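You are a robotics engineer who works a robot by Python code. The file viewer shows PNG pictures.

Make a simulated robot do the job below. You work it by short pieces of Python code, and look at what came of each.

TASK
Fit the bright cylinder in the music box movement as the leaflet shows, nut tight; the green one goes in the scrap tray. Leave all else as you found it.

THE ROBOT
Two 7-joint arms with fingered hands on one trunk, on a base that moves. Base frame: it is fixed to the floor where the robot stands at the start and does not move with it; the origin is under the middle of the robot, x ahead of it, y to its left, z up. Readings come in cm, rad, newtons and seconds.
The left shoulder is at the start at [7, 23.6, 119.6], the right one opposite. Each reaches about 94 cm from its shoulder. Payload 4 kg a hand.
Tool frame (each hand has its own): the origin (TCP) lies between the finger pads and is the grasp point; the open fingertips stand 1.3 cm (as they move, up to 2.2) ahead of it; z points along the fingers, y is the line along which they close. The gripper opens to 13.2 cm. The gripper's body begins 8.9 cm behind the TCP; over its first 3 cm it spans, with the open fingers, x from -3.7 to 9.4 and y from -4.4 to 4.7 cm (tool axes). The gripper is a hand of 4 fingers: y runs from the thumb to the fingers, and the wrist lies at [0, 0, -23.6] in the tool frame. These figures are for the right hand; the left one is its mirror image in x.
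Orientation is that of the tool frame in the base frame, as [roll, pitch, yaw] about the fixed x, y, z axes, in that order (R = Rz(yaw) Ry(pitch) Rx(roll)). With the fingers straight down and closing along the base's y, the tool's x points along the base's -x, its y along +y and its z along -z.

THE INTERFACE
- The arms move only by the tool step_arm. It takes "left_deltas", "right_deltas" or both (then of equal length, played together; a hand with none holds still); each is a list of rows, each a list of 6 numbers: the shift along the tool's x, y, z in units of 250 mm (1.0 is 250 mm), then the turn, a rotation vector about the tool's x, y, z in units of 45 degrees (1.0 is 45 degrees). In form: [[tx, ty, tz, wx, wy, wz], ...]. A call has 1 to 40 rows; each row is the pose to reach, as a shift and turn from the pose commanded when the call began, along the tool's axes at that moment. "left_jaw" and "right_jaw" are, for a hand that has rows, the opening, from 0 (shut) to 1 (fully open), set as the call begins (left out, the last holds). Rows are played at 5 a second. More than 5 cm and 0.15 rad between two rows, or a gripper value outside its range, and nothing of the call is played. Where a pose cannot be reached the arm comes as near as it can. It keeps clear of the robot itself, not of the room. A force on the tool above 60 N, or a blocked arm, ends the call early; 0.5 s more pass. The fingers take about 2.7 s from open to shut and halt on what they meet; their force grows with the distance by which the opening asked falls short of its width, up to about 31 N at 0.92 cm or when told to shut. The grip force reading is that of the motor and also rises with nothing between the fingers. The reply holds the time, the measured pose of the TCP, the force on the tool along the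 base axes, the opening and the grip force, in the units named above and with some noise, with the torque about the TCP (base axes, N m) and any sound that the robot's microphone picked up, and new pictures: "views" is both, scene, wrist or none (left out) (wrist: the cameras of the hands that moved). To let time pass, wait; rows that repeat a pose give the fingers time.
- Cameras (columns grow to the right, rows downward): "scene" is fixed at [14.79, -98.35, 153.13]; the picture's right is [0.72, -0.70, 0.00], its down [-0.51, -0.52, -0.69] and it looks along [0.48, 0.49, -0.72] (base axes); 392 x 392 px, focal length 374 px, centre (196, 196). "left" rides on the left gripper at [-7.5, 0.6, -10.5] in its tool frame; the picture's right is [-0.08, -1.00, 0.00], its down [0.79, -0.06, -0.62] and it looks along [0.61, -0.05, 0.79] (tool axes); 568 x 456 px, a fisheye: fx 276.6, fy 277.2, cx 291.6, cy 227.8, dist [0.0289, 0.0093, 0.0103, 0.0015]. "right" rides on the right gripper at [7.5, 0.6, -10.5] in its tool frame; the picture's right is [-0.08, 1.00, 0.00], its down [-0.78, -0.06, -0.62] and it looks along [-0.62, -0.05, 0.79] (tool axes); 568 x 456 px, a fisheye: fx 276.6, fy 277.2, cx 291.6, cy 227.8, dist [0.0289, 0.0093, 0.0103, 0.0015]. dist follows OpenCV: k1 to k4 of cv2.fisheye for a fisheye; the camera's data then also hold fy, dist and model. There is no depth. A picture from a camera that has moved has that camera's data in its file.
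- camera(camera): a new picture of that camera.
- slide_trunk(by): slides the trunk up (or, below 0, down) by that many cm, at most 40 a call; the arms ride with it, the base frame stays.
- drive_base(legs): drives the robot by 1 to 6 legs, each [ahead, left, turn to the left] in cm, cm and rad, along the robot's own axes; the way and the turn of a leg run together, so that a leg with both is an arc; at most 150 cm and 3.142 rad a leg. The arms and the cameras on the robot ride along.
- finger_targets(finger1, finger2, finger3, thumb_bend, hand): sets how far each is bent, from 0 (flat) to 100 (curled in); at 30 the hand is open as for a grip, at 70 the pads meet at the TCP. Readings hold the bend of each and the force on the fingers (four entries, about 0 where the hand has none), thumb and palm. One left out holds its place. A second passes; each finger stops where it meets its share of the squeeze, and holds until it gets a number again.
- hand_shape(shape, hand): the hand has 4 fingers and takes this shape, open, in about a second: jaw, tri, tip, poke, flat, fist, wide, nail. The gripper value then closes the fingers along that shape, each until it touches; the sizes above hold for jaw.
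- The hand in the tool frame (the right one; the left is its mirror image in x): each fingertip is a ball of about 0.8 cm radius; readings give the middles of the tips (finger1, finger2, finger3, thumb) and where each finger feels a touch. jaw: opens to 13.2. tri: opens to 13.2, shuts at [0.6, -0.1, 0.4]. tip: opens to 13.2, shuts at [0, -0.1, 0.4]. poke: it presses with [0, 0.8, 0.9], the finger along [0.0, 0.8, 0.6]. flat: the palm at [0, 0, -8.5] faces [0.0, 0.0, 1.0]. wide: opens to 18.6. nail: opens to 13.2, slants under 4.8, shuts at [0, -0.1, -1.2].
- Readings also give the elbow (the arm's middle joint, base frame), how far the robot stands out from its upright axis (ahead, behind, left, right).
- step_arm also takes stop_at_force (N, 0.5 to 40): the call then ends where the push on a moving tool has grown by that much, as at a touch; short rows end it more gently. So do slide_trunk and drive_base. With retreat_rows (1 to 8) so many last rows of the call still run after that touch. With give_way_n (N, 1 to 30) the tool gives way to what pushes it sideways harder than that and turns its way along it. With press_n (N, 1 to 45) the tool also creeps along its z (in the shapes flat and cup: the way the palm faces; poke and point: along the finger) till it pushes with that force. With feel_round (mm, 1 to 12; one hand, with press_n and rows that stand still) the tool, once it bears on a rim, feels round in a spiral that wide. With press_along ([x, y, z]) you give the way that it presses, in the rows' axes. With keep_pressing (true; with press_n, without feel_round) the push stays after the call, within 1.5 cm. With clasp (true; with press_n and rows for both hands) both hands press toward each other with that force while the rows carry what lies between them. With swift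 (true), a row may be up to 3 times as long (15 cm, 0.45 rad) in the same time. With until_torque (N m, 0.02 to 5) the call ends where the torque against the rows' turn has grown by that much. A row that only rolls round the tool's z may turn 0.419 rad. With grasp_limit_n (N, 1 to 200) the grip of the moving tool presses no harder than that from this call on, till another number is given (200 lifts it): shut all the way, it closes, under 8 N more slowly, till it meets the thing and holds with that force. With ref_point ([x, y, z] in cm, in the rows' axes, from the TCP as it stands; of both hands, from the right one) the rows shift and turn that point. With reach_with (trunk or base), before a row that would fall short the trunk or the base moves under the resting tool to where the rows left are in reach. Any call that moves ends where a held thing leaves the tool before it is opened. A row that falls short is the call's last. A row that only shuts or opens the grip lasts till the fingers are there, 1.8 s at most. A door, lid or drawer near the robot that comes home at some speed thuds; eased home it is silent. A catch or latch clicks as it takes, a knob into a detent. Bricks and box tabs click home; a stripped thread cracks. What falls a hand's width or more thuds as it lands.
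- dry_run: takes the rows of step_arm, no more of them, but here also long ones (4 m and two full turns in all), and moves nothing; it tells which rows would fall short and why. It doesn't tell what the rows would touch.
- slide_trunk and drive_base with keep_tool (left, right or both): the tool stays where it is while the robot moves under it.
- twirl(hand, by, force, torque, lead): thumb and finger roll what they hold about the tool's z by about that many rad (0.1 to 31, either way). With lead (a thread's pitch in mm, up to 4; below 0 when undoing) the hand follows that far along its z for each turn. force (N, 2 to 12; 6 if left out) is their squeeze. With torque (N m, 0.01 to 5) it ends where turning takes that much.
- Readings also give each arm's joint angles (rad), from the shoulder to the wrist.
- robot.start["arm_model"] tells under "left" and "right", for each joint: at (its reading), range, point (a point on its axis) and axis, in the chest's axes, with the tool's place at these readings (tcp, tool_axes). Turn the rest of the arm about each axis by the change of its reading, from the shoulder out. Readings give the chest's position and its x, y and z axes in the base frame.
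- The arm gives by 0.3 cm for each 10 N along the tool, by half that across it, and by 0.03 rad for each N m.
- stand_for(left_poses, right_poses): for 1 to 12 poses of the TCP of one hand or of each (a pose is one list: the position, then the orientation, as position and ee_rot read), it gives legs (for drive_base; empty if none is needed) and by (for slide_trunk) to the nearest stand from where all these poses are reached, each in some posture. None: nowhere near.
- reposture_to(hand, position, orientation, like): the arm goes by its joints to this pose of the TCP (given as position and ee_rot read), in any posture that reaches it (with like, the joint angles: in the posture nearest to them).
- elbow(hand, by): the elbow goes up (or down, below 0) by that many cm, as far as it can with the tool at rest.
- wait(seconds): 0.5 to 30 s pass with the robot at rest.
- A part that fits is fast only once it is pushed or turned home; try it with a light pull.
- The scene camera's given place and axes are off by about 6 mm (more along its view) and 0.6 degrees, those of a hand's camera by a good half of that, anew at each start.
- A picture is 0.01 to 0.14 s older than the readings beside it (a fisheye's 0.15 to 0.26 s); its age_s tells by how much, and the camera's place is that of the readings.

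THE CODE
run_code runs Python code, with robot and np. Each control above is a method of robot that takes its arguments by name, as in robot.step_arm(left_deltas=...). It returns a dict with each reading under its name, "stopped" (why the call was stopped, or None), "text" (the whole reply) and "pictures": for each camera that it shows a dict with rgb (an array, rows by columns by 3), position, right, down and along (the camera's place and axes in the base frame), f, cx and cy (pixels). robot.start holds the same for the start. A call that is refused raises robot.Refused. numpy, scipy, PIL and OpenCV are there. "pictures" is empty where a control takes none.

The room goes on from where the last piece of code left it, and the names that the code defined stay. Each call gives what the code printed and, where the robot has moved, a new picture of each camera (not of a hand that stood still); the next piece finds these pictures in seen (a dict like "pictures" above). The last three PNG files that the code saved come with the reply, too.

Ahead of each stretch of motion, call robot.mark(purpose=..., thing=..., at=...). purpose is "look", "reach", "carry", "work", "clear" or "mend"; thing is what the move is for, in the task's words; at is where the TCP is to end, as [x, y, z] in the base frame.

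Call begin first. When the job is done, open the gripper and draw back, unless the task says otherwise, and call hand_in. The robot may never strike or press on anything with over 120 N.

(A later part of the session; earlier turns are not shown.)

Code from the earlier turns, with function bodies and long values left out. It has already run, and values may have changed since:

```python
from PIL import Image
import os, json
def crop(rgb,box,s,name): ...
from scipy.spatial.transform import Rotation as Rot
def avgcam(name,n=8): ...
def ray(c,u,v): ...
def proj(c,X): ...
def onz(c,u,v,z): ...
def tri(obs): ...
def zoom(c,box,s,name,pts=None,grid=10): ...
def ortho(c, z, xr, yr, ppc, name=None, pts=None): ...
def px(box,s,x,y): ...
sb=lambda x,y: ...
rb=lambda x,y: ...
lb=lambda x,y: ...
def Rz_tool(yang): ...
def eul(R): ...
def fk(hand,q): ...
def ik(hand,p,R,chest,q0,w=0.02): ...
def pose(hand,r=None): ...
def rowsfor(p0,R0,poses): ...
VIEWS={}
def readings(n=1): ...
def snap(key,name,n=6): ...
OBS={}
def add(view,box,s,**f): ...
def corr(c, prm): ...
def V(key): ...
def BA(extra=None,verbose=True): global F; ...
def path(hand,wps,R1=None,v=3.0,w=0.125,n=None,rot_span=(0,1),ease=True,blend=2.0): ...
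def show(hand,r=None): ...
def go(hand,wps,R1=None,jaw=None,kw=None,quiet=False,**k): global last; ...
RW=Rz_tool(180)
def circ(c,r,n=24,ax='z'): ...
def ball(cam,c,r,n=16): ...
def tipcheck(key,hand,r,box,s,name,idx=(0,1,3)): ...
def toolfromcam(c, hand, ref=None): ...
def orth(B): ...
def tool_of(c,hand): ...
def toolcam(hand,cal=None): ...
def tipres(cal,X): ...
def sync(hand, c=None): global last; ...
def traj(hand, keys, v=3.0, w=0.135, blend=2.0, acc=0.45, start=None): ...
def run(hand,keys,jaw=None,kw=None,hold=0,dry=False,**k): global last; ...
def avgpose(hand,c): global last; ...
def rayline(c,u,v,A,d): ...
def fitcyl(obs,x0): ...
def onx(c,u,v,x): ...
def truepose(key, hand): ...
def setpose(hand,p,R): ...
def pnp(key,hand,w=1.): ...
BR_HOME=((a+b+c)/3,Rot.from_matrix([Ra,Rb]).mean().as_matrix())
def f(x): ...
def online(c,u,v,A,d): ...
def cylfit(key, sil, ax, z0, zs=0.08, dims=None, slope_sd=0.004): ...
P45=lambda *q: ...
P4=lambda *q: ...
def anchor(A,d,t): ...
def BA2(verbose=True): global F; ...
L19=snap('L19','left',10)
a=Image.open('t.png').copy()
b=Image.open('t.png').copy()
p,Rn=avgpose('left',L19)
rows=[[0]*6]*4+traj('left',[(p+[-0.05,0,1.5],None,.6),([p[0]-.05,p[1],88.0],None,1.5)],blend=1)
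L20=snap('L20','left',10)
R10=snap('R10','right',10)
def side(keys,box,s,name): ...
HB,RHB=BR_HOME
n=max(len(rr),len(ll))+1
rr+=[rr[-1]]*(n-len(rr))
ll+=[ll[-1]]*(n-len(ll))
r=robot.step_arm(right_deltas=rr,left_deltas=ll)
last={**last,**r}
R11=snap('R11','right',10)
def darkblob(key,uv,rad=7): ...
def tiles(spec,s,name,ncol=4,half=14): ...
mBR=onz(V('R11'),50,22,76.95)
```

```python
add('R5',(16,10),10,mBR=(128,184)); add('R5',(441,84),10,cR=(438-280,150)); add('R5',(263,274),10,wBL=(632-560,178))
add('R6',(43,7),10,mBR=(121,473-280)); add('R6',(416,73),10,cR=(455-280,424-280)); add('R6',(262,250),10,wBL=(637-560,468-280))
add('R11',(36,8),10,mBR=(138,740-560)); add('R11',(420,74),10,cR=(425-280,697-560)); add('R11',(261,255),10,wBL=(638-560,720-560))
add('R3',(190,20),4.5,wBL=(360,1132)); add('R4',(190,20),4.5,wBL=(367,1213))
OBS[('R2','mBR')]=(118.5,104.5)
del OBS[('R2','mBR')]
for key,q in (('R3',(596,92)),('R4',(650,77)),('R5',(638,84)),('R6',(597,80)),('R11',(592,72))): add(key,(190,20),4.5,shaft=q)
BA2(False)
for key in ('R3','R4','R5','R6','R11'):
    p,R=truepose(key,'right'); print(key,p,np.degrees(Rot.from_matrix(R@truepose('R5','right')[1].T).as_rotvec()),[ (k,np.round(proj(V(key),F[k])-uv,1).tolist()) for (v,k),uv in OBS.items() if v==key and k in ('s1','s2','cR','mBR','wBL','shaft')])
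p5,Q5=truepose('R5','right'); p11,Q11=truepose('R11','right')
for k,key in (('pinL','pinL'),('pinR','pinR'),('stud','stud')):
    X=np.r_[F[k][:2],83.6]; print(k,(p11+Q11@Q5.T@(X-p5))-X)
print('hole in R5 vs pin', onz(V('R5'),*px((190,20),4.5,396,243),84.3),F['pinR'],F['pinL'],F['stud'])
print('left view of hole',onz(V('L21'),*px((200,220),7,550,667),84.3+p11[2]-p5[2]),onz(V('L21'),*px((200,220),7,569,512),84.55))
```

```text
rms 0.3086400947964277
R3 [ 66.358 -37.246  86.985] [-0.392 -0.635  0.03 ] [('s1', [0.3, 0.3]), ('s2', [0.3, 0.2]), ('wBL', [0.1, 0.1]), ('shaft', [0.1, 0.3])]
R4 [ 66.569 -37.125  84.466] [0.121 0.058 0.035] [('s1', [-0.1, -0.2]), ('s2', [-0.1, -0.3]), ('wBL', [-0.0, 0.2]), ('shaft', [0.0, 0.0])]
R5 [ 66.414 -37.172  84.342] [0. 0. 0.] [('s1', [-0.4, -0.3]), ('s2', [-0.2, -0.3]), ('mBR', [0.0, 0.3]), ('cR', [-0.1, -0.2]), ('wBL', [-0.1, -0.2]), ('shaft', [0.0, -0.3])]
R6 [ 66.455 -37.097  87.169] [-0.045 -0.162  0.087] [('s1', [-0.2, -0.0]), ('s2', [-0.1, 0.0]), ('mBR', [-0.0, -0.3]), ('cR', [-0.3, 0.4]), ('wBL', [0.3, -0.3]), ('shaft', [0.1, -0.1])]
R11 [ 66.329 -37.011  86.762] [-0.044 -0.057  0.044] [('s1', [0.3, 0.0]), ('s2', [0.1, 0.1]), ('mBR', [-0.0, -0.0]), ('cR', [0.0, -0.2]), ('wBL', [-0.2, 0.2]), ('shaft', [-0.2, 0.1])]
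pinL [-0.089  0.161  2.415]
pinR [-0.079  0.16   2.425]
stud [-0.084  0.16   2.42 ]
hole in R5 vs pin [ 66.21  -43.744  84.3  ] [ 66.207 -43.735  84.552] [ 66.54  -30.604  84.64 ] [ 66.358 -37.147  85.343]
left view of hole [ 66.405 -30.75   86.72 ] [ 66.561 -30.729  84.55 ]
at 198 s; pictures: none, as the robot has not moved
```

```python
setpose('right',p11,Q11)
e=np.array([0.085,-0.16,0])
r=run('right',[(p11+e+[0,0,-0.15],None,.12),(p11+e+[0,0,-2.85],None,.22)],blend=.1,kw=dict(stop_at_force=4))
R12=snap('R12','right',10); print(tool_of(R12,'right')); L22=snap('L22','left',10)
side(['R12','R5'],(230,30,430,320),3.3,'a.png')
zoom(V('L22'),(200,220,340,380),7,'b.png')
```

```text
t 202.1 stopped stopped in row 16 (right hand): the force on the tool changed by as much as was asked; the commanded pose now lies on the row's line, as far along as the tool got
  right position [66.17, -37.29, 84.5]
  right ee_rot [3.065, 0.002, -1.592]
  right ft_force [-2.9, -0.2, 0.1]
  right moment [0.02, 0.01, 0.0]
  right grip_width 1.75
  right grasp_force 19.6
  right finger forces [6.6, 6.5, 6.7, 0.0, 16.9, 0.1]
  right fingertips [[2.3, 1.55, 0.47], [-0.02, 1.54, 0.5], [-2.32, 1.58, 0.62], [-0.03, -1.77, 0.29]]
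  right joint angles [1.868, 0.438, -2.114, 1.848, -1.114, 0.222, -0.183]
  stopped in row 16 (right hand) the force on the tool changed by as much as was asked; the commanded pose now lies on the row's line, as far along as the tool got
  right_touch [[2.3, 0.93, 0.49], [-0.01, 0.96, 0.48], [-2.33, 1.01, 0.52], [-0.06, -1.24, 0.36]]
(array([ 66.476, -37.13 ,  84.359]), array([[-0.023, -0.997, -0.076],
       [-1.   ,  0.022,  0.006],
       [-0.004,  0.076, -0.997]]))
at 202 s; pictures: scene, right, a.png, b.png
```

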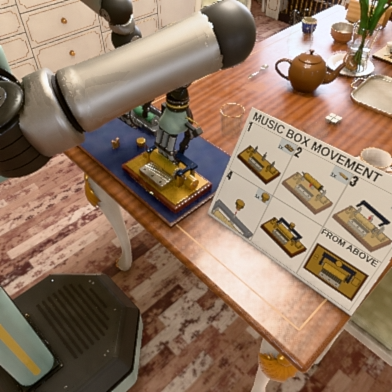

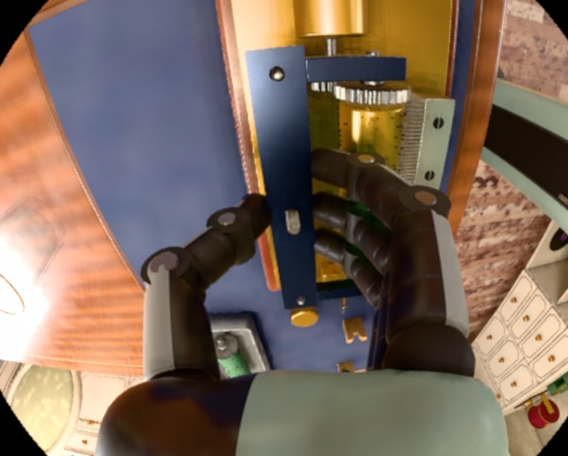

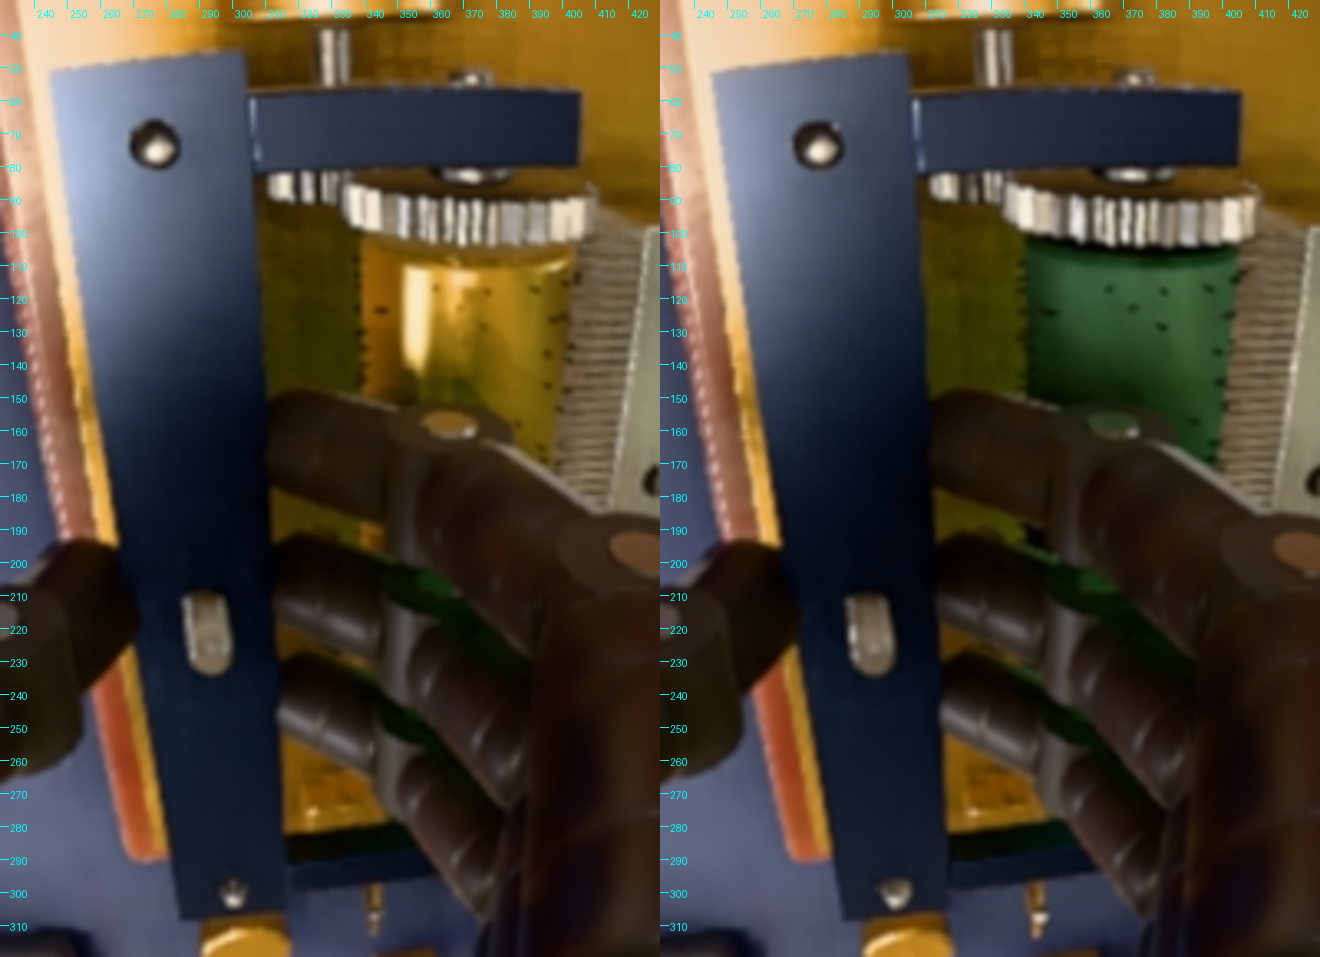

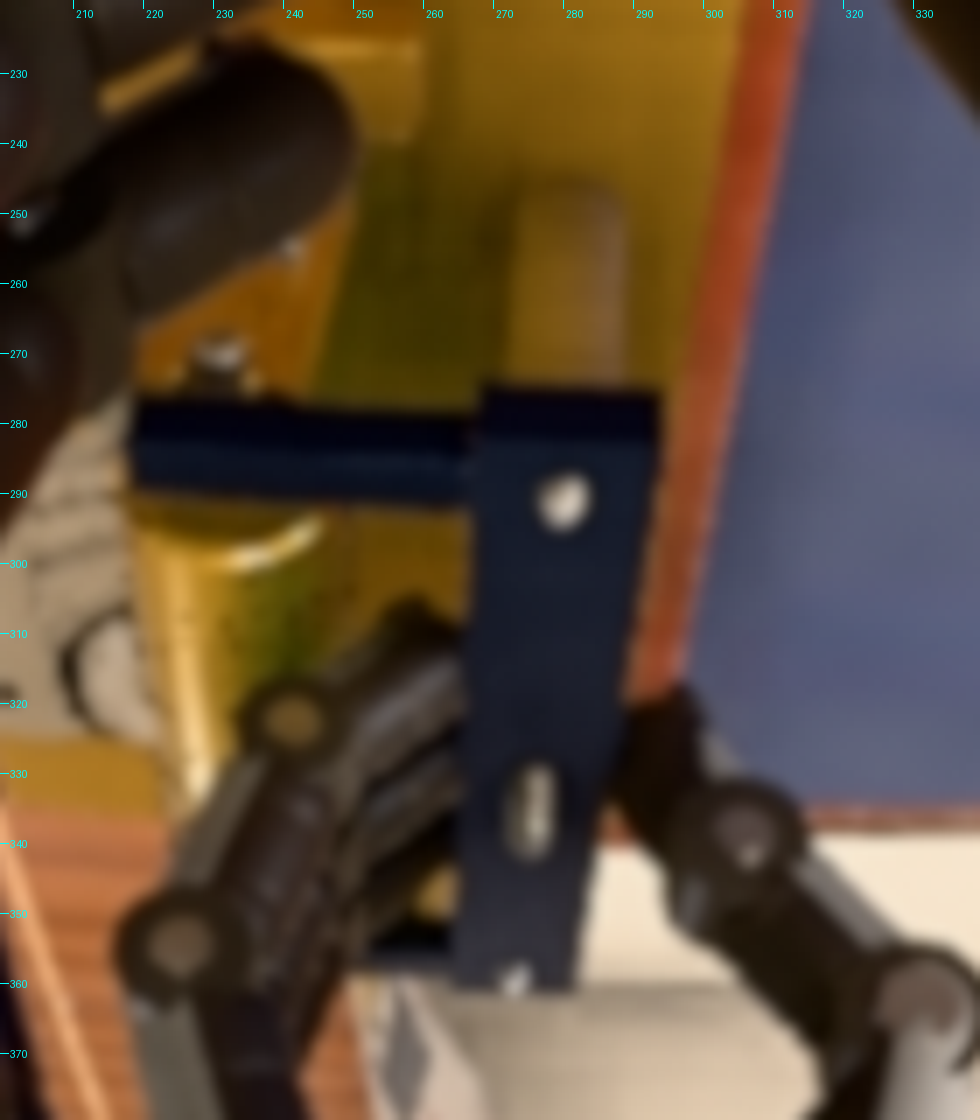

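```python
p,Rn=avgpose('right',R12)
END_R=np.array([59,-61,91.5])
rows=[[0]*6]*3+traj('right',[(p+[0.08,0,1.3],None,.5),(p+[0.08,0,6.5],None,1.8),(END_R,None,3)],blend=2.5)
print(len(rows),robot.dry_run(right_deltas=rows)['text'])
robot.mark(purpose='clear',thing='bridge',at=END_R.tolist())
r=robot.step_arm(right_deltas=rows,right_jaw=0.195); last={**last,**r}; show('right')
zoom(V('L22'),(250,110,330,180),10,'a.png',pts=list(circ(F['pnut'],1.35)))
L23=snap('L23','left',8); zoom(V('L23'),(200,220,340,380),7,'b.png')
```

```text
19 every row is in reach
right fingertips at the last pose, as now bent (base frame): [[57.3, -63.4, 91.2], [57.4, -61.1, 91.2], [57.4, -58.8, 91.2], [60.8, -61.1, 91.1]]
t 207.0 stopped None
  right position [59.01, -61.16, 91.47]
  right ee_rot [3.068, 0.008, -1.596]
  right ft_force [0.8, -0.6, 0.3]
  right moment [0.01, 0.0, 0.01]
  right grip_width 2.59
  right grasp_force 0.0
  right finger forces [0.0, 0.0, 0.0, 0.1, 0.0, 0.1]
  right fingertips [[2.34, 2.06, 0.56], [0.02, 2.15, 0.52], [-2.35, 2.14, 0.55], [-0.06, -2.39, 0.4]]
  right joint angles [2.21, 1.152, -2.264, 2.121, -1.398, 0.216, -0.661]
at 207 s; pictures: scene, right, a.png, b.png
```

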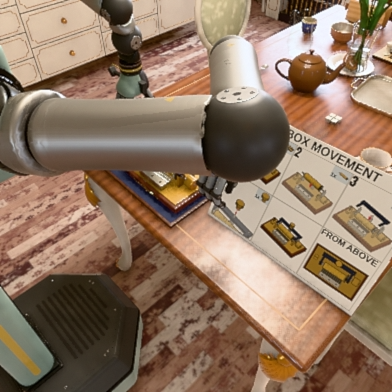

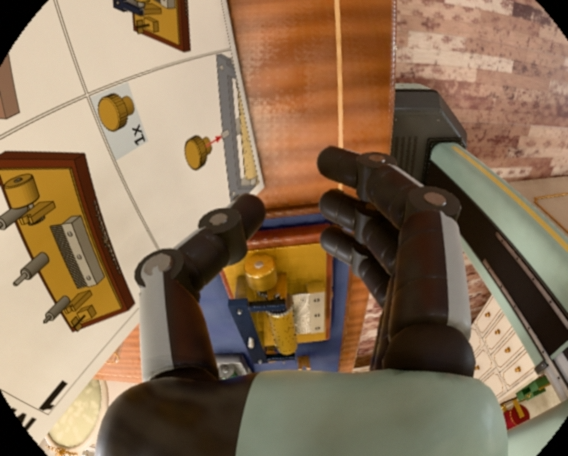

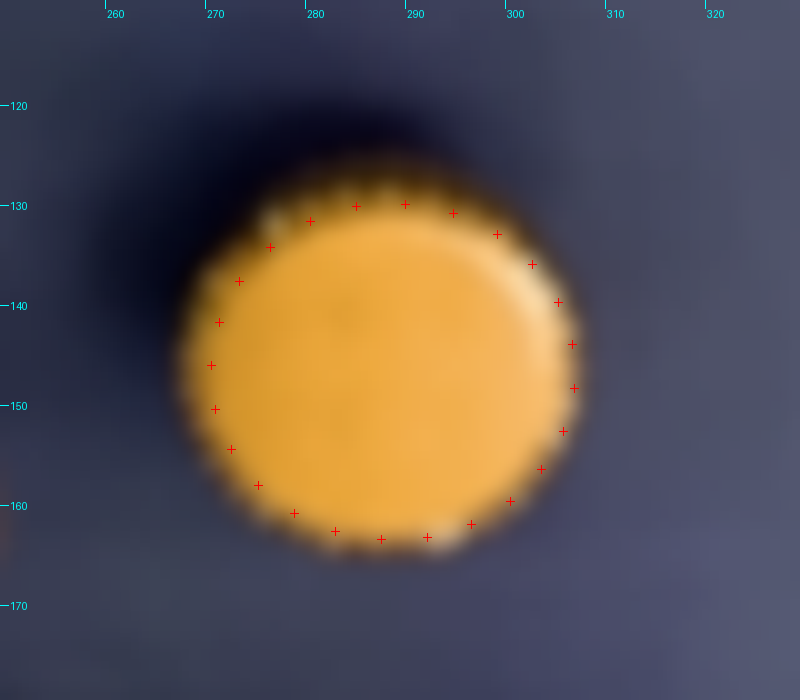

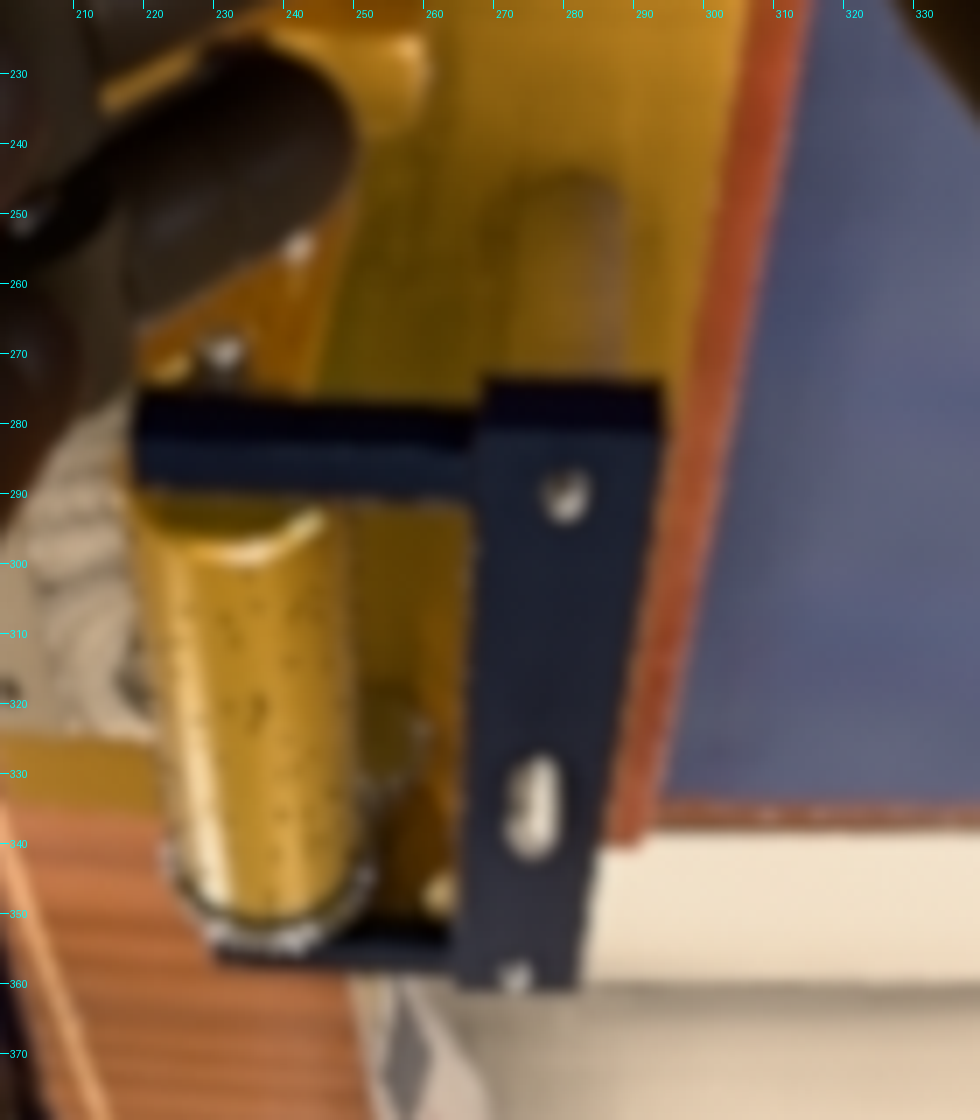

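```python
nn=onz(V('L22'),287.4,146.4,79.3); p22,_=tool_of(L22,'left'); print(nn,p22)
robot.mark(purpose='reach',thing='thumb nut',at=[nn[0],nn[1],79.05])
r=robot.hand_shape(shape='tip',hand='left'); last={**last,**r}
c=robot.camera(camera='left')['pictures']['left']; p,Rn=avgpose('left',c); print(p)
tg=p+np.r_[(nn-p22)[:2],0]; tg[2]=79.07; print(tg)
rows=[[0]*6]*2+traj('left',[(tg+[0,0,5],RW,.8),(tg+[0,0,1.5],RW,.9),(tg,RW,.6)],blend=1); rows+=[rows[-1]]; print(len(rows))
r=robot.step_arm(left_deltas=rows,left_jaw=0.31); last={**last,**r}; show('left')
L24=snap('L24','left',10); print(tool_of(L24,'left'))
side(['L24','L3'],(225,160,355,260),5,'a.png')
```

```text
[ 66.379 -20.48   79.3  ] [ 66.501 -20.482  88.067]
[ 66.586 -20.47   88.192]
[ 66.464 -20.468  79.07 ]
17
t 213.6 stopped None
  left position [66.33, -20.57, 79.13]
  left ee_rot [3.141, 0.002, -1.574]
  left ft_force [-0.5, 0.5, -0.8]
  left moment [0.03, 0.01, -0.04]
  left grip_width 4.13
  left grasp_force 0.2
  left finger forces [0.0, 0.1, 0.1, 0.1, 0.1, 0.1]
  left fingertips [[-2.28, 10.11, -1.07], [0.01, 2.77, 0.47], [2.3, 10.32, -1.18], [0.04, -2.96, 0.41]]
  left joint angles [1.716, 0.223, -2.079, 1.735, -1.08, 0.063, -0.077]
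(array([ 66.312, -20.644,  78.919]), array([[-0.005, -1.   , -0.001],
       [-1.   ,  0.005,  0.003],
       [-0.003,  0.001, -1.   ]]))
at 214 s; pictures: scene, left, a.png
```

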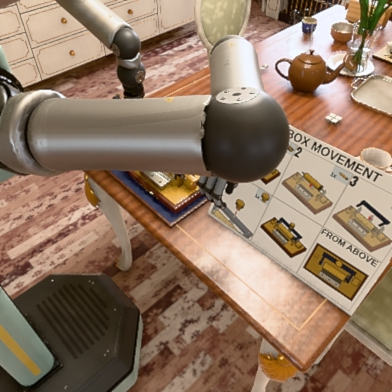

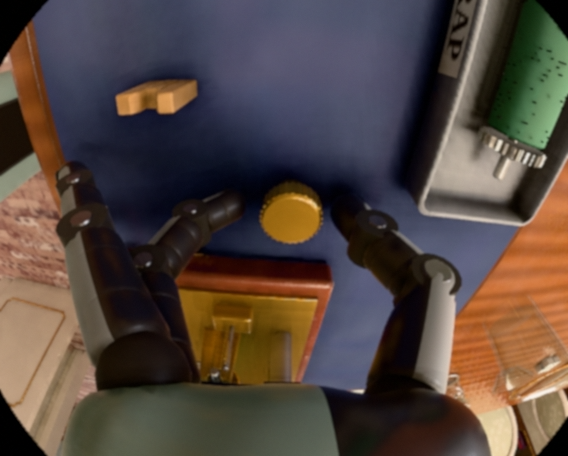

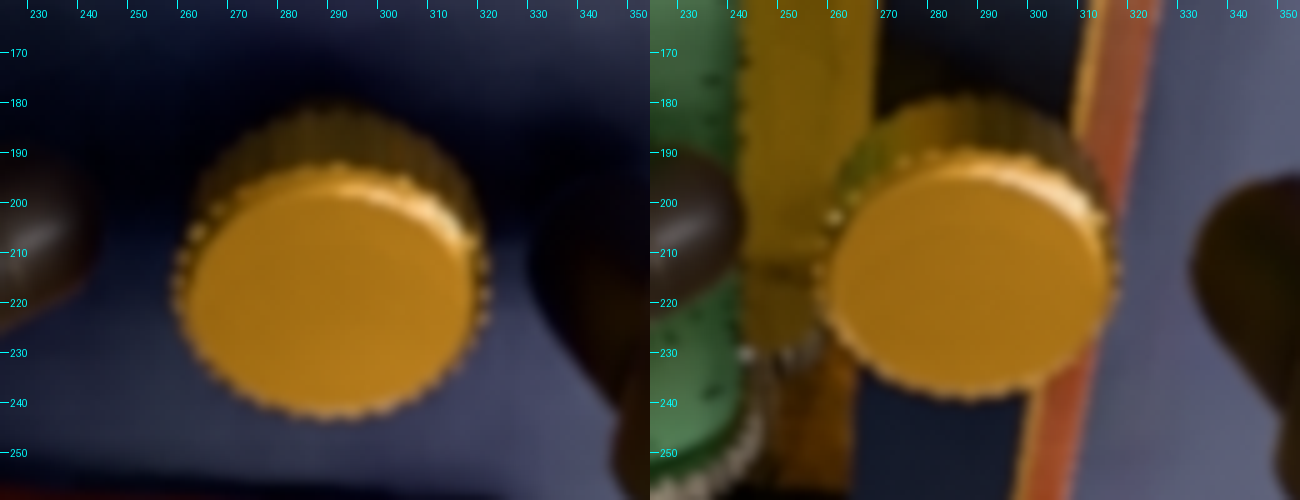

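```python
d=[0,-0.16/25,0,0,0,0]
r=robot.step_arm(left_deltas=[d]*6,left_jaw=0.0,grasp_limit_n=12); last={**last,**r}; show('left'); print(r.get('left_touch'))
L25=snap('L25','left',8); p,Rn=avgpose('left',L25)
side(['L25','L7'],(225,160,355,260),5,'b.png')
if r['left_grasp_force']>8 and 2.0<r['left_grip_width']<3.0:
    ST=np.array([66.36,-37.15,88.2])
    robot.mark(purpose='carry',thing='thumb nut onto the stud',at=[66.36,-37.15,87.1])
    r=run('left',[(p+[0,0,2],None,.9),(p+[0,-1,11.5],None,2.8),(ST+[0,0,2.5],RW,2.6),(ST,RW,.7)],blend=2.5,hold=1)
    L26=snap('L26','left',10); print(tool_of(L26,'left'))
    zoom(V('L26'),(120,30,350,290),4.5,'a.png')
    R13=snap('R13','right',10); zoom(V('R13'),(220,290,310,380),10,'c.png')
```

```text
t 215.2 stopped None
  left position [66.39, -20.41, 79.06]
  left ee_rot [3.141, 0.002, -1.574]
  left ft_force [0.5, 0.0, 0.2]
  left moment [-0.03, 0.0, 0.0]
  left grip_width 2.42
  left grasp_force 12.5
  left finger forces [0.0, 9.8, 0.1, 0.1, 9.9, 0.0]
  left fingertips [[-2.34, 9.37, -0.33], [0.0, 2.01, 0.49], [2.33, 9.5, -0.63], [0.03, -1.95, 0.27]]
  left joint angles [1.716, 0.223, -2.08, 1.731, -1.08, 0.065, -0.082]
[None, [0.01, 1.4, 0.32], None, [0.01, -1.27, 0.28]]
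t 218.9 stopped None
  left position [66.48, -37.2, 88.22]
  left ee_rot [-3.14, 0.0, -1.564]
  left ft_force [0.1, -0.1, -1.5]
  left moment [-0.01, 0.03, 0.01]
  left grip_width 2.41
  left grasp_force 12.1
  left finger forces [0.0, 9.9, 0.0, 0.1, 10.1, 0.0]
  left fingertips [[-2.32, 7.74, 0.29], [0.0, 2.01, 0.49], [2.33, 8.66, 0.03], [0.03, -1.95, 0.27]]
  left joint angles [1.833, -0.187, -1.932, 1.388, -1.208, 0.321, 0.028]
  left_touch [None, [-0.06, 1.39, 0.44], None, [-0.04, -1.32, 0.26]]
(array([ 66.626, -37.18 ,  88.243]), array([[ 0.005, -1.   ,  0.001],
       [-1.   , -0.005, -0.   ],
       [ 0.   , -0.001, -1.   ]]))
at 219 s; pictures: scene, left, b.png, a.png, c.png
```

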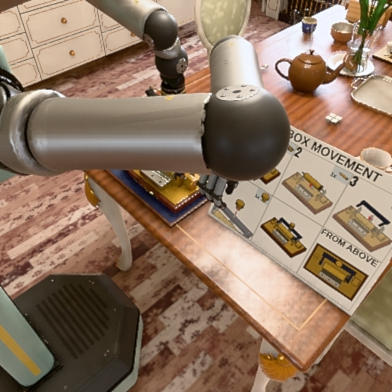

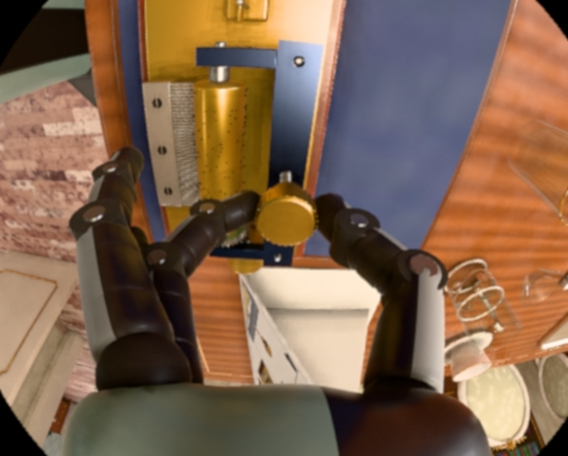

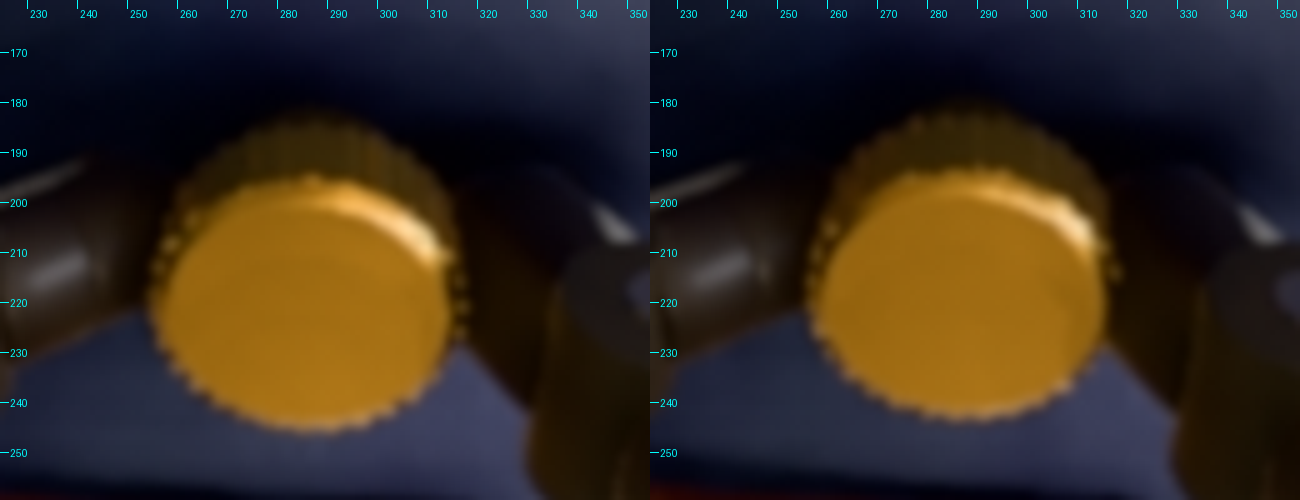

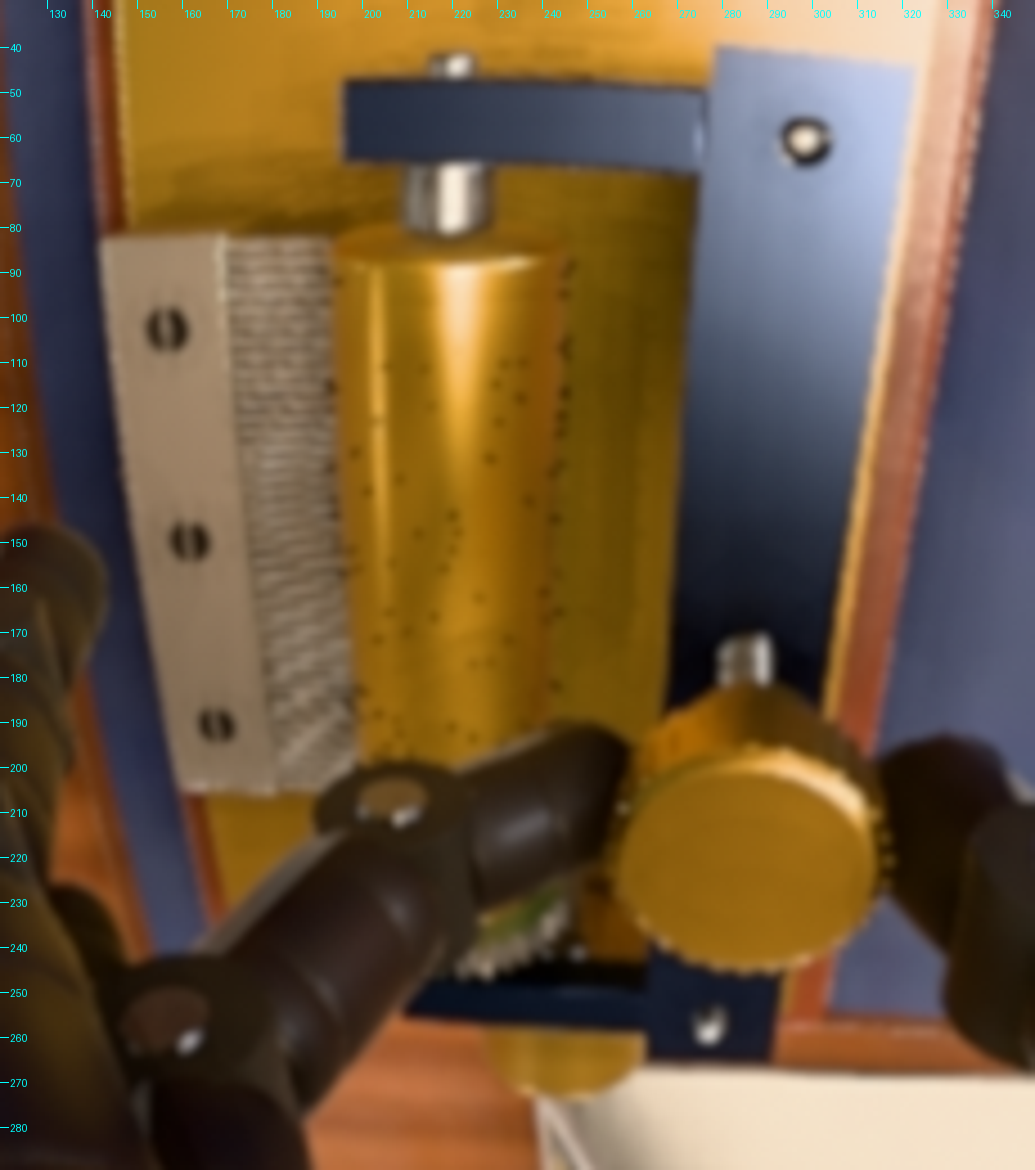

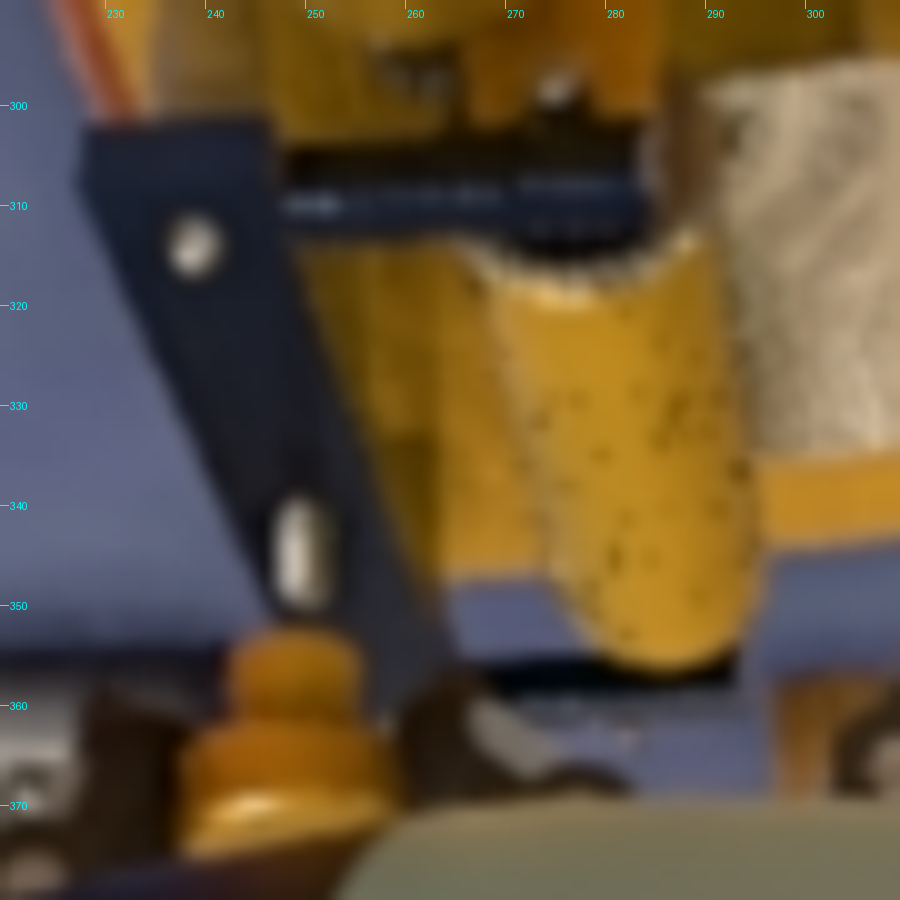

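```python
add('L26',(120,30),4.5,s3=(167,329),s2=(189,541),s1=(216,725),cL=(98,238),cR=(181,793),bBL=(918,66),bFL=(715,45),bBR=(772,1063),bFR=(645,1059),aL1=(343,80),aL2=(343,159),aR1=(402,1015),pinL=(805,139),pinR=(709,1030),axL=(455,55))
add('R13',(220,290),10,pinR=(193,255),stud=(302,597),bBR=(75,185))
for k in ('s1','s2','s3'):
    OBS[('R13',k)]=darkblob('R13',proj(V('R13'),F[k]),3.5); print(k,OBS[('R13',k)],proj(V('R13'),F[k]))
p26,Q26=pnp('L26','left'); pnp('R13','right',2); print(p26)
PL=lambda *q:px((120,30),4.5,*q); PR=lambda *q:px((220,290),10,*q)
def onaxis(key,uv,x,y):  # height at which ray passes over the line y=const, and its x there
    c=V(key); d=ray(c,*uv); P=c['position']+d*(y-c['position'][1])/d[1]; return P
# nut model from L3 (top at known height, on the stud)
c3=V('L3'); zt=F['nut'][2]
a,b=onz(c3,*PL(757,946),zt-.08),onz(c3,*PL(760,718),zt-.08); print('L3 far/near',a,b,(a+b)/2,F['stud'],F['nut'])
rt=np.linalg.norm(a-b)/2; off=(a+b)/2-np.r_[F['stud'][:2],zt-.08]; print(rt,off)
c=V('L26')
for z in (88.3,88.4,88.5,88.6,88.7):
    a,b=onz(c,*PL(752,974),z-.08),onz(c,*PL(755,752),z-.08); m=(a+b)/2-off
    print(z,m[:2],np.linalg.norm(a-b)/2,'collar L',onz(c,*PL(755,682),z-2.46)[:2],'collar R',onz(V('R13'),*PR(297,629),z-2.46)[:2])
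print('collar width',onaxis('R13',PR(227,690),0,-37.15),onaxis('R13',PR(363,690),0,-37.15))
print('stud R13',onaxis('R13',PR(272,560),0,-37.15),onaxis('R13',PR(330,560),0,-37.15),'stud L26',onaxis('L26',PL(716,660),0,-37.15),onaxis('L26',PL(774,660),0,-37.15),onz(c,*PL(745,632),84.32))
```

```text
Traceback (most recent call last):
  File "code55", line 5, in <module>
    OBS[('R13',k)]=darkblob('R13',proj(V('R13'),F[k]),3.5); print(k,OBS[('R13',k)],proj(V('R13'),F[k]))
                   ~~~~~~~~^^^^^^^^^^^^^^^^^^^^^^^^^^^^^^^
  File "code49", line 6, in darkblob
    m=np.hypot(U-u,Vv-v)<=rad; ring=(~m)&(np.hypot(U-u,Vv-v)<rad+2); bg=np.median(g[Vv,U][ring])
                                                                                  ~^^^^^^
IndexError: arrays used as indices must be of integer (or boolean) type
at 219 s; pictures: none, as the robot has not moved
```

```python
for k in ('s1','s2','s3'):
    OBS[('R13',k)]=darkblob('R13',proj(V('R13'),F[k]),4); print(k,np.round(OBS[('R13',k)],1),proj(V('R13'),F[k]))
p26,Q26=pnp('L26','left'); pnp('R13','right',2); print(p26)
PL=lambda *q:px((120,30),4.5,*q); PR=lambda *q:px((220,290),10,*q)
def onaxis(key,uv,x,y):
    c=V(key); d=ray(c,*uv); P=c['position']+d*(y-c['position'][1])/d[1]; return P
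c3=V('L3'); zt=F['nut'][2]
a,b=onz(c3,*PL(757,946),zt-.08),onz(c3,*PL(760,718),zt-.08); print('L3 far/near',a,b,(a+b)/2,F['stud'],F['nut'])
rt=np.linalg.norm(a-b)/2; off=(a+b)/2-np.r_[F['stud'][:2],zt-.08]; print(rt,off)
c=V('L26')
for z in (88.3,88.4,88.5,88.6,88.7):
    a,b=onz(c,*PL(752,974),z-.08),onz(c,*PL(755,752),z-.08); m=(a+b)/2-off
    print(z,m[:2],round(np.linalg.norm(a-b)/2,3),'collar L',onz(c,*PL(755,682),z-2.46)[:2],'collar R',onz(V('R13'),*PR(297,629),z-2.46)[:2])
print('collar width',onaxis('R13',PR(227,690),0,-37.15),onaxis('R13',PR(363,690),0,-37.15))
print('stud R13',onaxis('R13',PR(272,560),0,-37.15),onaxis('R13',PR(330,560),0,-37.15),'stud L26',onaxis('L26',PL(716,660),0,-37.15),onaxis('L26',PL(774,660),0,-37.15),onz(c,*PL(745,632),84.32))
print('head width L26',onaxis('L26',PL(606,850),0,-37.2),onaxis('L26',PL(896,850),0,-37.2),'L3',onaxis('L3',PL(617,828),0,-37.15),onaxis('L3',PL(897,828),0,-37.15))
```

```text
s1 [315.2 302.5] [315.664 302.258]
s2 [315.6 317.2] [316.13  317.169]
s3 [316.1 330. ] [316.519 329.839]
pnp [-0.087 -0.015  0.026 -0.001 -0.001 -0.   ] rms px 0.4973089681200931
pnp [0.043 0.01  0.143 0.    0.001 0.001] rms px 0.3476192671090584
[ 66.527 -37.205  88.222]
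L3 far/near [ 66.433 -38.727  86.704] [ 66.267 -35.787  86.704] [ 66.35  -37.257  86.704] [ 66.358 -37.147  85.343] [ 66.352 -37.14   86.784]
1.472232532298586 [-0.008 -0.11   0.   ]
88.3 [ 66.508 -37.568] 1.495 collar L [ 66.429 -36.691] collar R [ 66.5   -36.998]
88.4 [ 66.503 -37.492] 1.481 collar L [ 66.426 -36.636] collar R [ 66.454 -37.19 ]
88.5 [ 66.498 -37.415] 1.467 collar L [ 66.423 -36.582] collar R [ 66.408 -37.382]
88.6 [ 66.494 -37.339] 1.453 collar L [ 66.419 -36.527] collar R [ 66.362 -37.575]
88.7 [ 66.489 -37.263] 1.439 collar L [ 66.416 -36.472] collar R [ 66.316 -37.767]
collar width [ 67.344 -37.15   86.716] [ 65.613 -37.15   86.85 ]
stud R13 [ 66.811 -37.15   84.888] [ 66.05  -37.15   84.955] stud L26 [ 65.945 -37.15   84.477] [ 66.7  -37.15  84.37] [ 66.296 -36.796  84.32 ]
head width L26 [ 64.957 -37.2    88.65 ] [ 67.971 -37.2    88.34 ] L3 [ 64.87  -37.15   86.791] [ 67.824 -37.15   86.49 ]
at 219 s; pictures: none, as the robot has not moved
```

```python
setpose('left',p26,Q26)
e=np.array([-0.11,0.05,0])
r=run('left',[(p26+e+[0,0,-0.3],None,.18),(p26+e+[0,0,-1.9],None,.18)],blend=.1,kw=dict(stop_at_force=3))
L27=snap('L27','left',10); print(tool_of(L27,'left'))
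zoom(V('L27'),(120,30,350,290),4.5,'a.png')
R14=snap('R14','right',10); side(['R14','R13'],(225,325,275,380),12,'b.png')
```

```text
t 222.0 stopped stopped in row 13 (left hand): the force on the tool changed by as much as was asked; the commanded pose now lies on the row's line, as far along as the tool got
  left position [66.45, -37.15, 86.63]
  left ee_rot [-3.14, -0.002, -1.564]
  left ft_force [1.2, -0.4, 1.0]
  left moment [-0.01, 0.0, 0.07]
  left grip_width 2.41
  left grasp_force 12.3
  left finger forces [0.1, 10.3, 0.0, 0.1, 11.4, 0.0]
  left fingertips [[-2.32, 7.74, 0.29], [0.02, 1.91, 0.37], [2.33, 8.66, 0.03], [0.03, -1.95, 0.27]]
  left joint angles [1.805, -0.19, -1.948, 1.386, -1.194, 0.297, 0.03]
  stopped in row 13 (left hand) the force on the tool changed by as much as was asked; the commanded pose now lies on the row's line, as far along as the tool got
  left_touch [None, [-0.06, 1.35, 0.4], None, [0.03, -1.31, 0.33]]
(array([ 66.324, -37.239,  86.512]), array([[ 0.004, -1.   ,  0.001],
       [-1.   , -0.004, -0.   ],
       [ 0.   , -0.001, -1.   ]]))
at 222 s; pictures: scene, left, a.png, b.png
```

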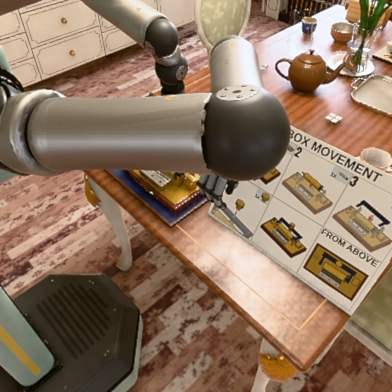

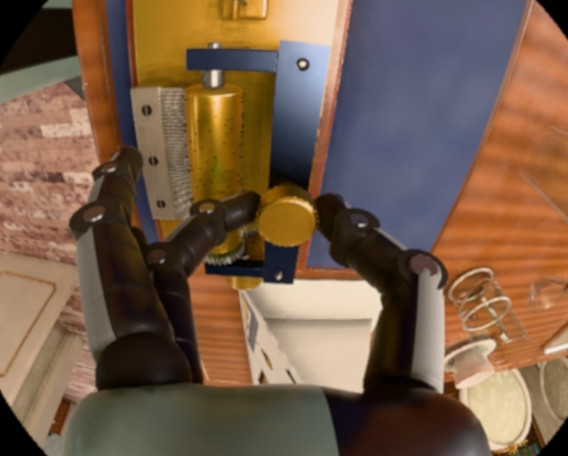

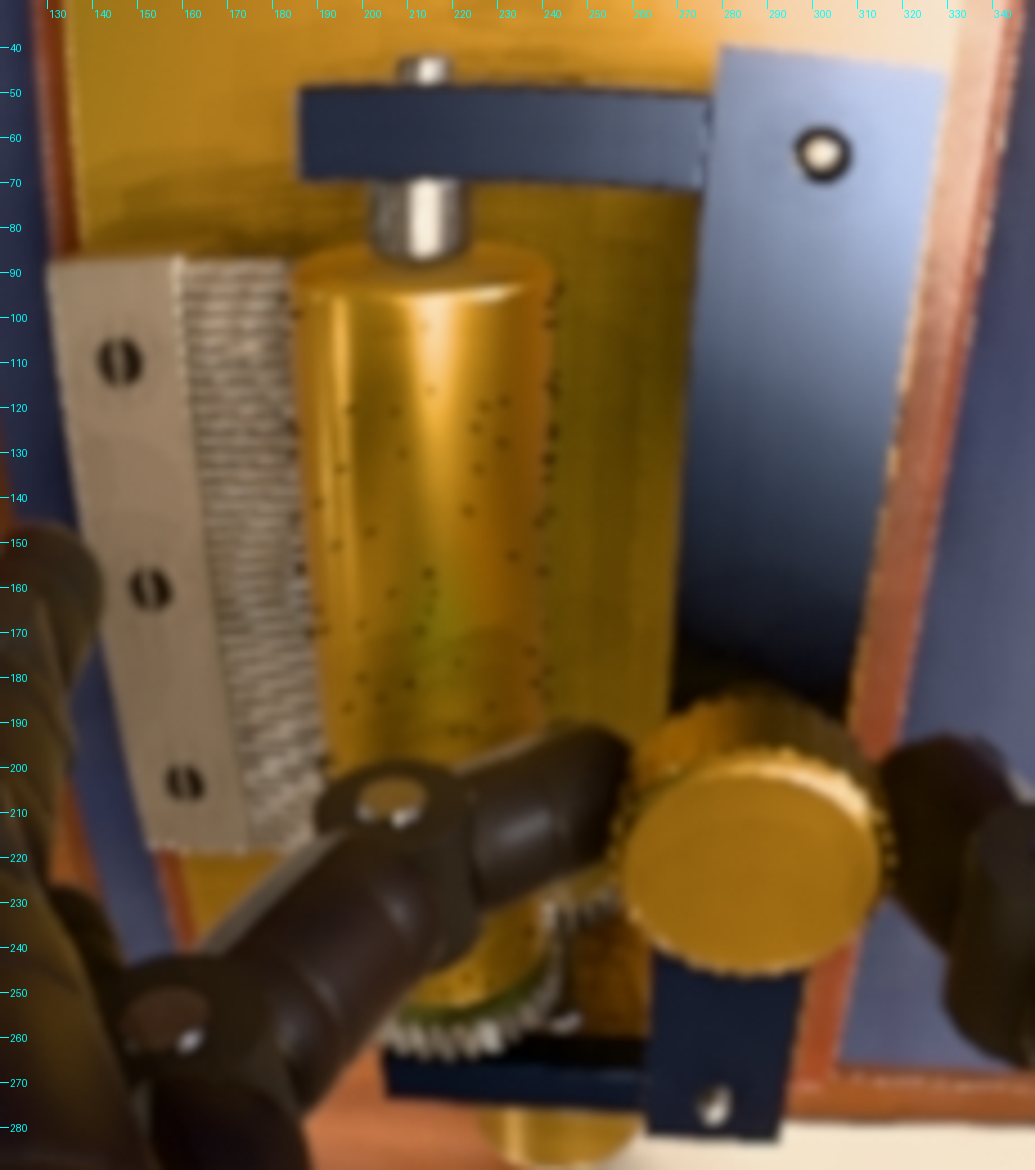

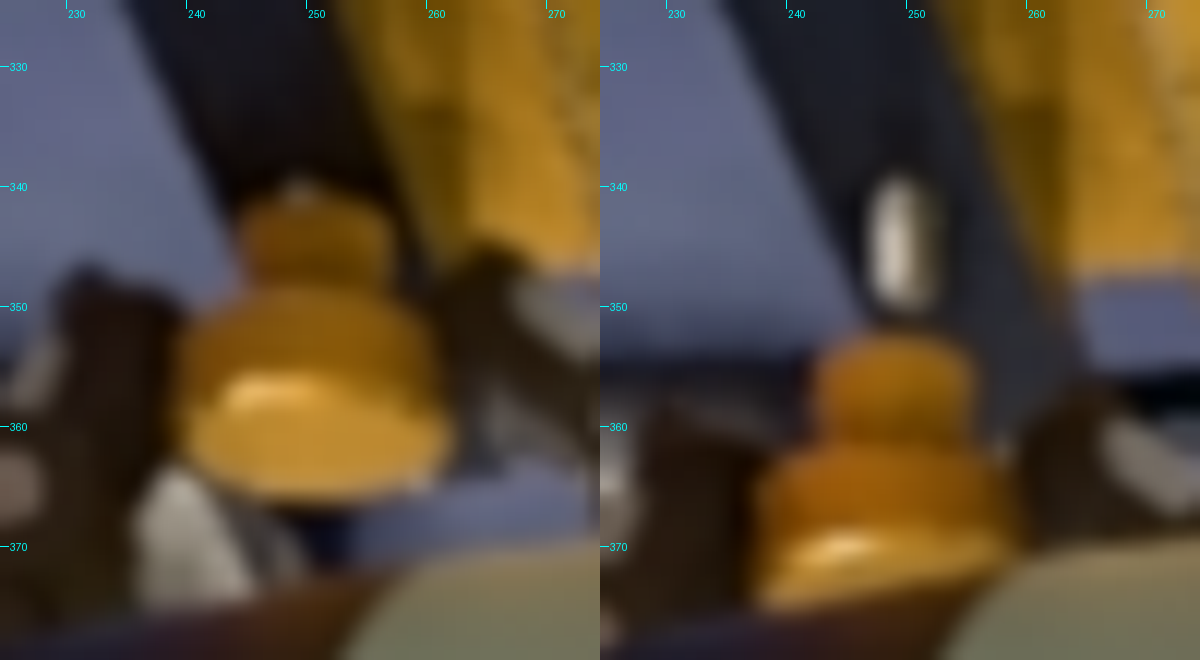

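```python
robot.mark(purpose='work',thing='thumb nut (screw tight)',at=[66.36,-37.17,86.3])
r=robot.twirl(hand='left',by=15,force=8,torque=0.2,lead=1.0); last={**last,**r}
print(r['text'])
L28=snap('L28','left',8); print(tool_of(L28,'left'))
R15=snap('R15','right',10); side(['R15','R14'],(225,325,275,380),12,'b.png')
zoom(V('L28'),(220,160,360,280),7,'a.png',pts=list(circ(F['nut'],1.4)))
```

```text
time_s: 282.9
left_position: [66.33, -37.13, 86.43]
left_ee_rot: [3.136, -0.013, -0.876]
left_ft_force: [-0.1, 1.1, -0.4]
left_mean force: [-0.11, -0.14, -0.56]
left_moment: [0.02, -0.02, 0.0]
left_grip_width: 3.44
left_grasp_force: 0.0
left_shape: tip
left_bend: [1.0, 60.0, 2.0, 60.0]
left_finger forces: [0.0, 0.0, 0.1, 0.0, 0.0, 0.0]
left_fingertips: [[-2.31, 10.19, -1.12], [0.03, 2.51, 0.52], [2.31, 10.18, -1.18], [-0.06, -2.74, 0.41]]
left_joint angles: [1.599, -0.143, -1.682, 1.318, -1.45, 0.049, 0.592]
left_elbow: [59.27, -9.15, 120.8]
right_position: [58.97, -61.18, 91.46]
right_ee_rot: [3.066, 0.003, -1.596]
right_ft_force: [0.1, 1.2, -0.4]
right_mean force: [0.15, -0.05, 0.06]
right_moment: [0.0, -0.01, -0.02]
right_grip_width: 2.59
right_grasp_force: 0.1
right_shape: jaw
right_bend: [62.0, 62.0, 62.0, 62.0]
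right_finger forces: [0.0, 0.0, 0.0, 0.0, 0.1, 0.1]
right_fingertips: [[2.34, 2.06, 0.56], [0.02, 2.15, 0.52], [-2.35, 2.14, 0.55], [-0.06, -2.39, 0.4]]
right_joint angles: [2.227, 1.141, -2.29, 2.122, -1.388, 0.22, -0.656]
right_elbow: [39.15, -78.62, 128.67]
trunk travel left (down, up): [-68.2, 25.8]
robot x, y, heading: [18.14, -24.37, -0.0]
stands out: [54.1, 28.8, 29.8, 62.5]
chest position: [18.68, -24.71, 120.15]
chest axes: [[1.0, -0.0053, -0.0034], [0.0053, 1.0, 0.0021], [0.0034, -0.0021, 1.0]]
fingers rolled: 14.992
strokes: 8
(array([ 66.33 , -37.238,  86.152]), array([[ 0.641, -0.767,  0.004],
       [-0.767, -0.641, -0.013],
       [ 0.013,  0.006, -1.   ]]))
at 283 s; pictures: scene, left, b.png, a.png
```

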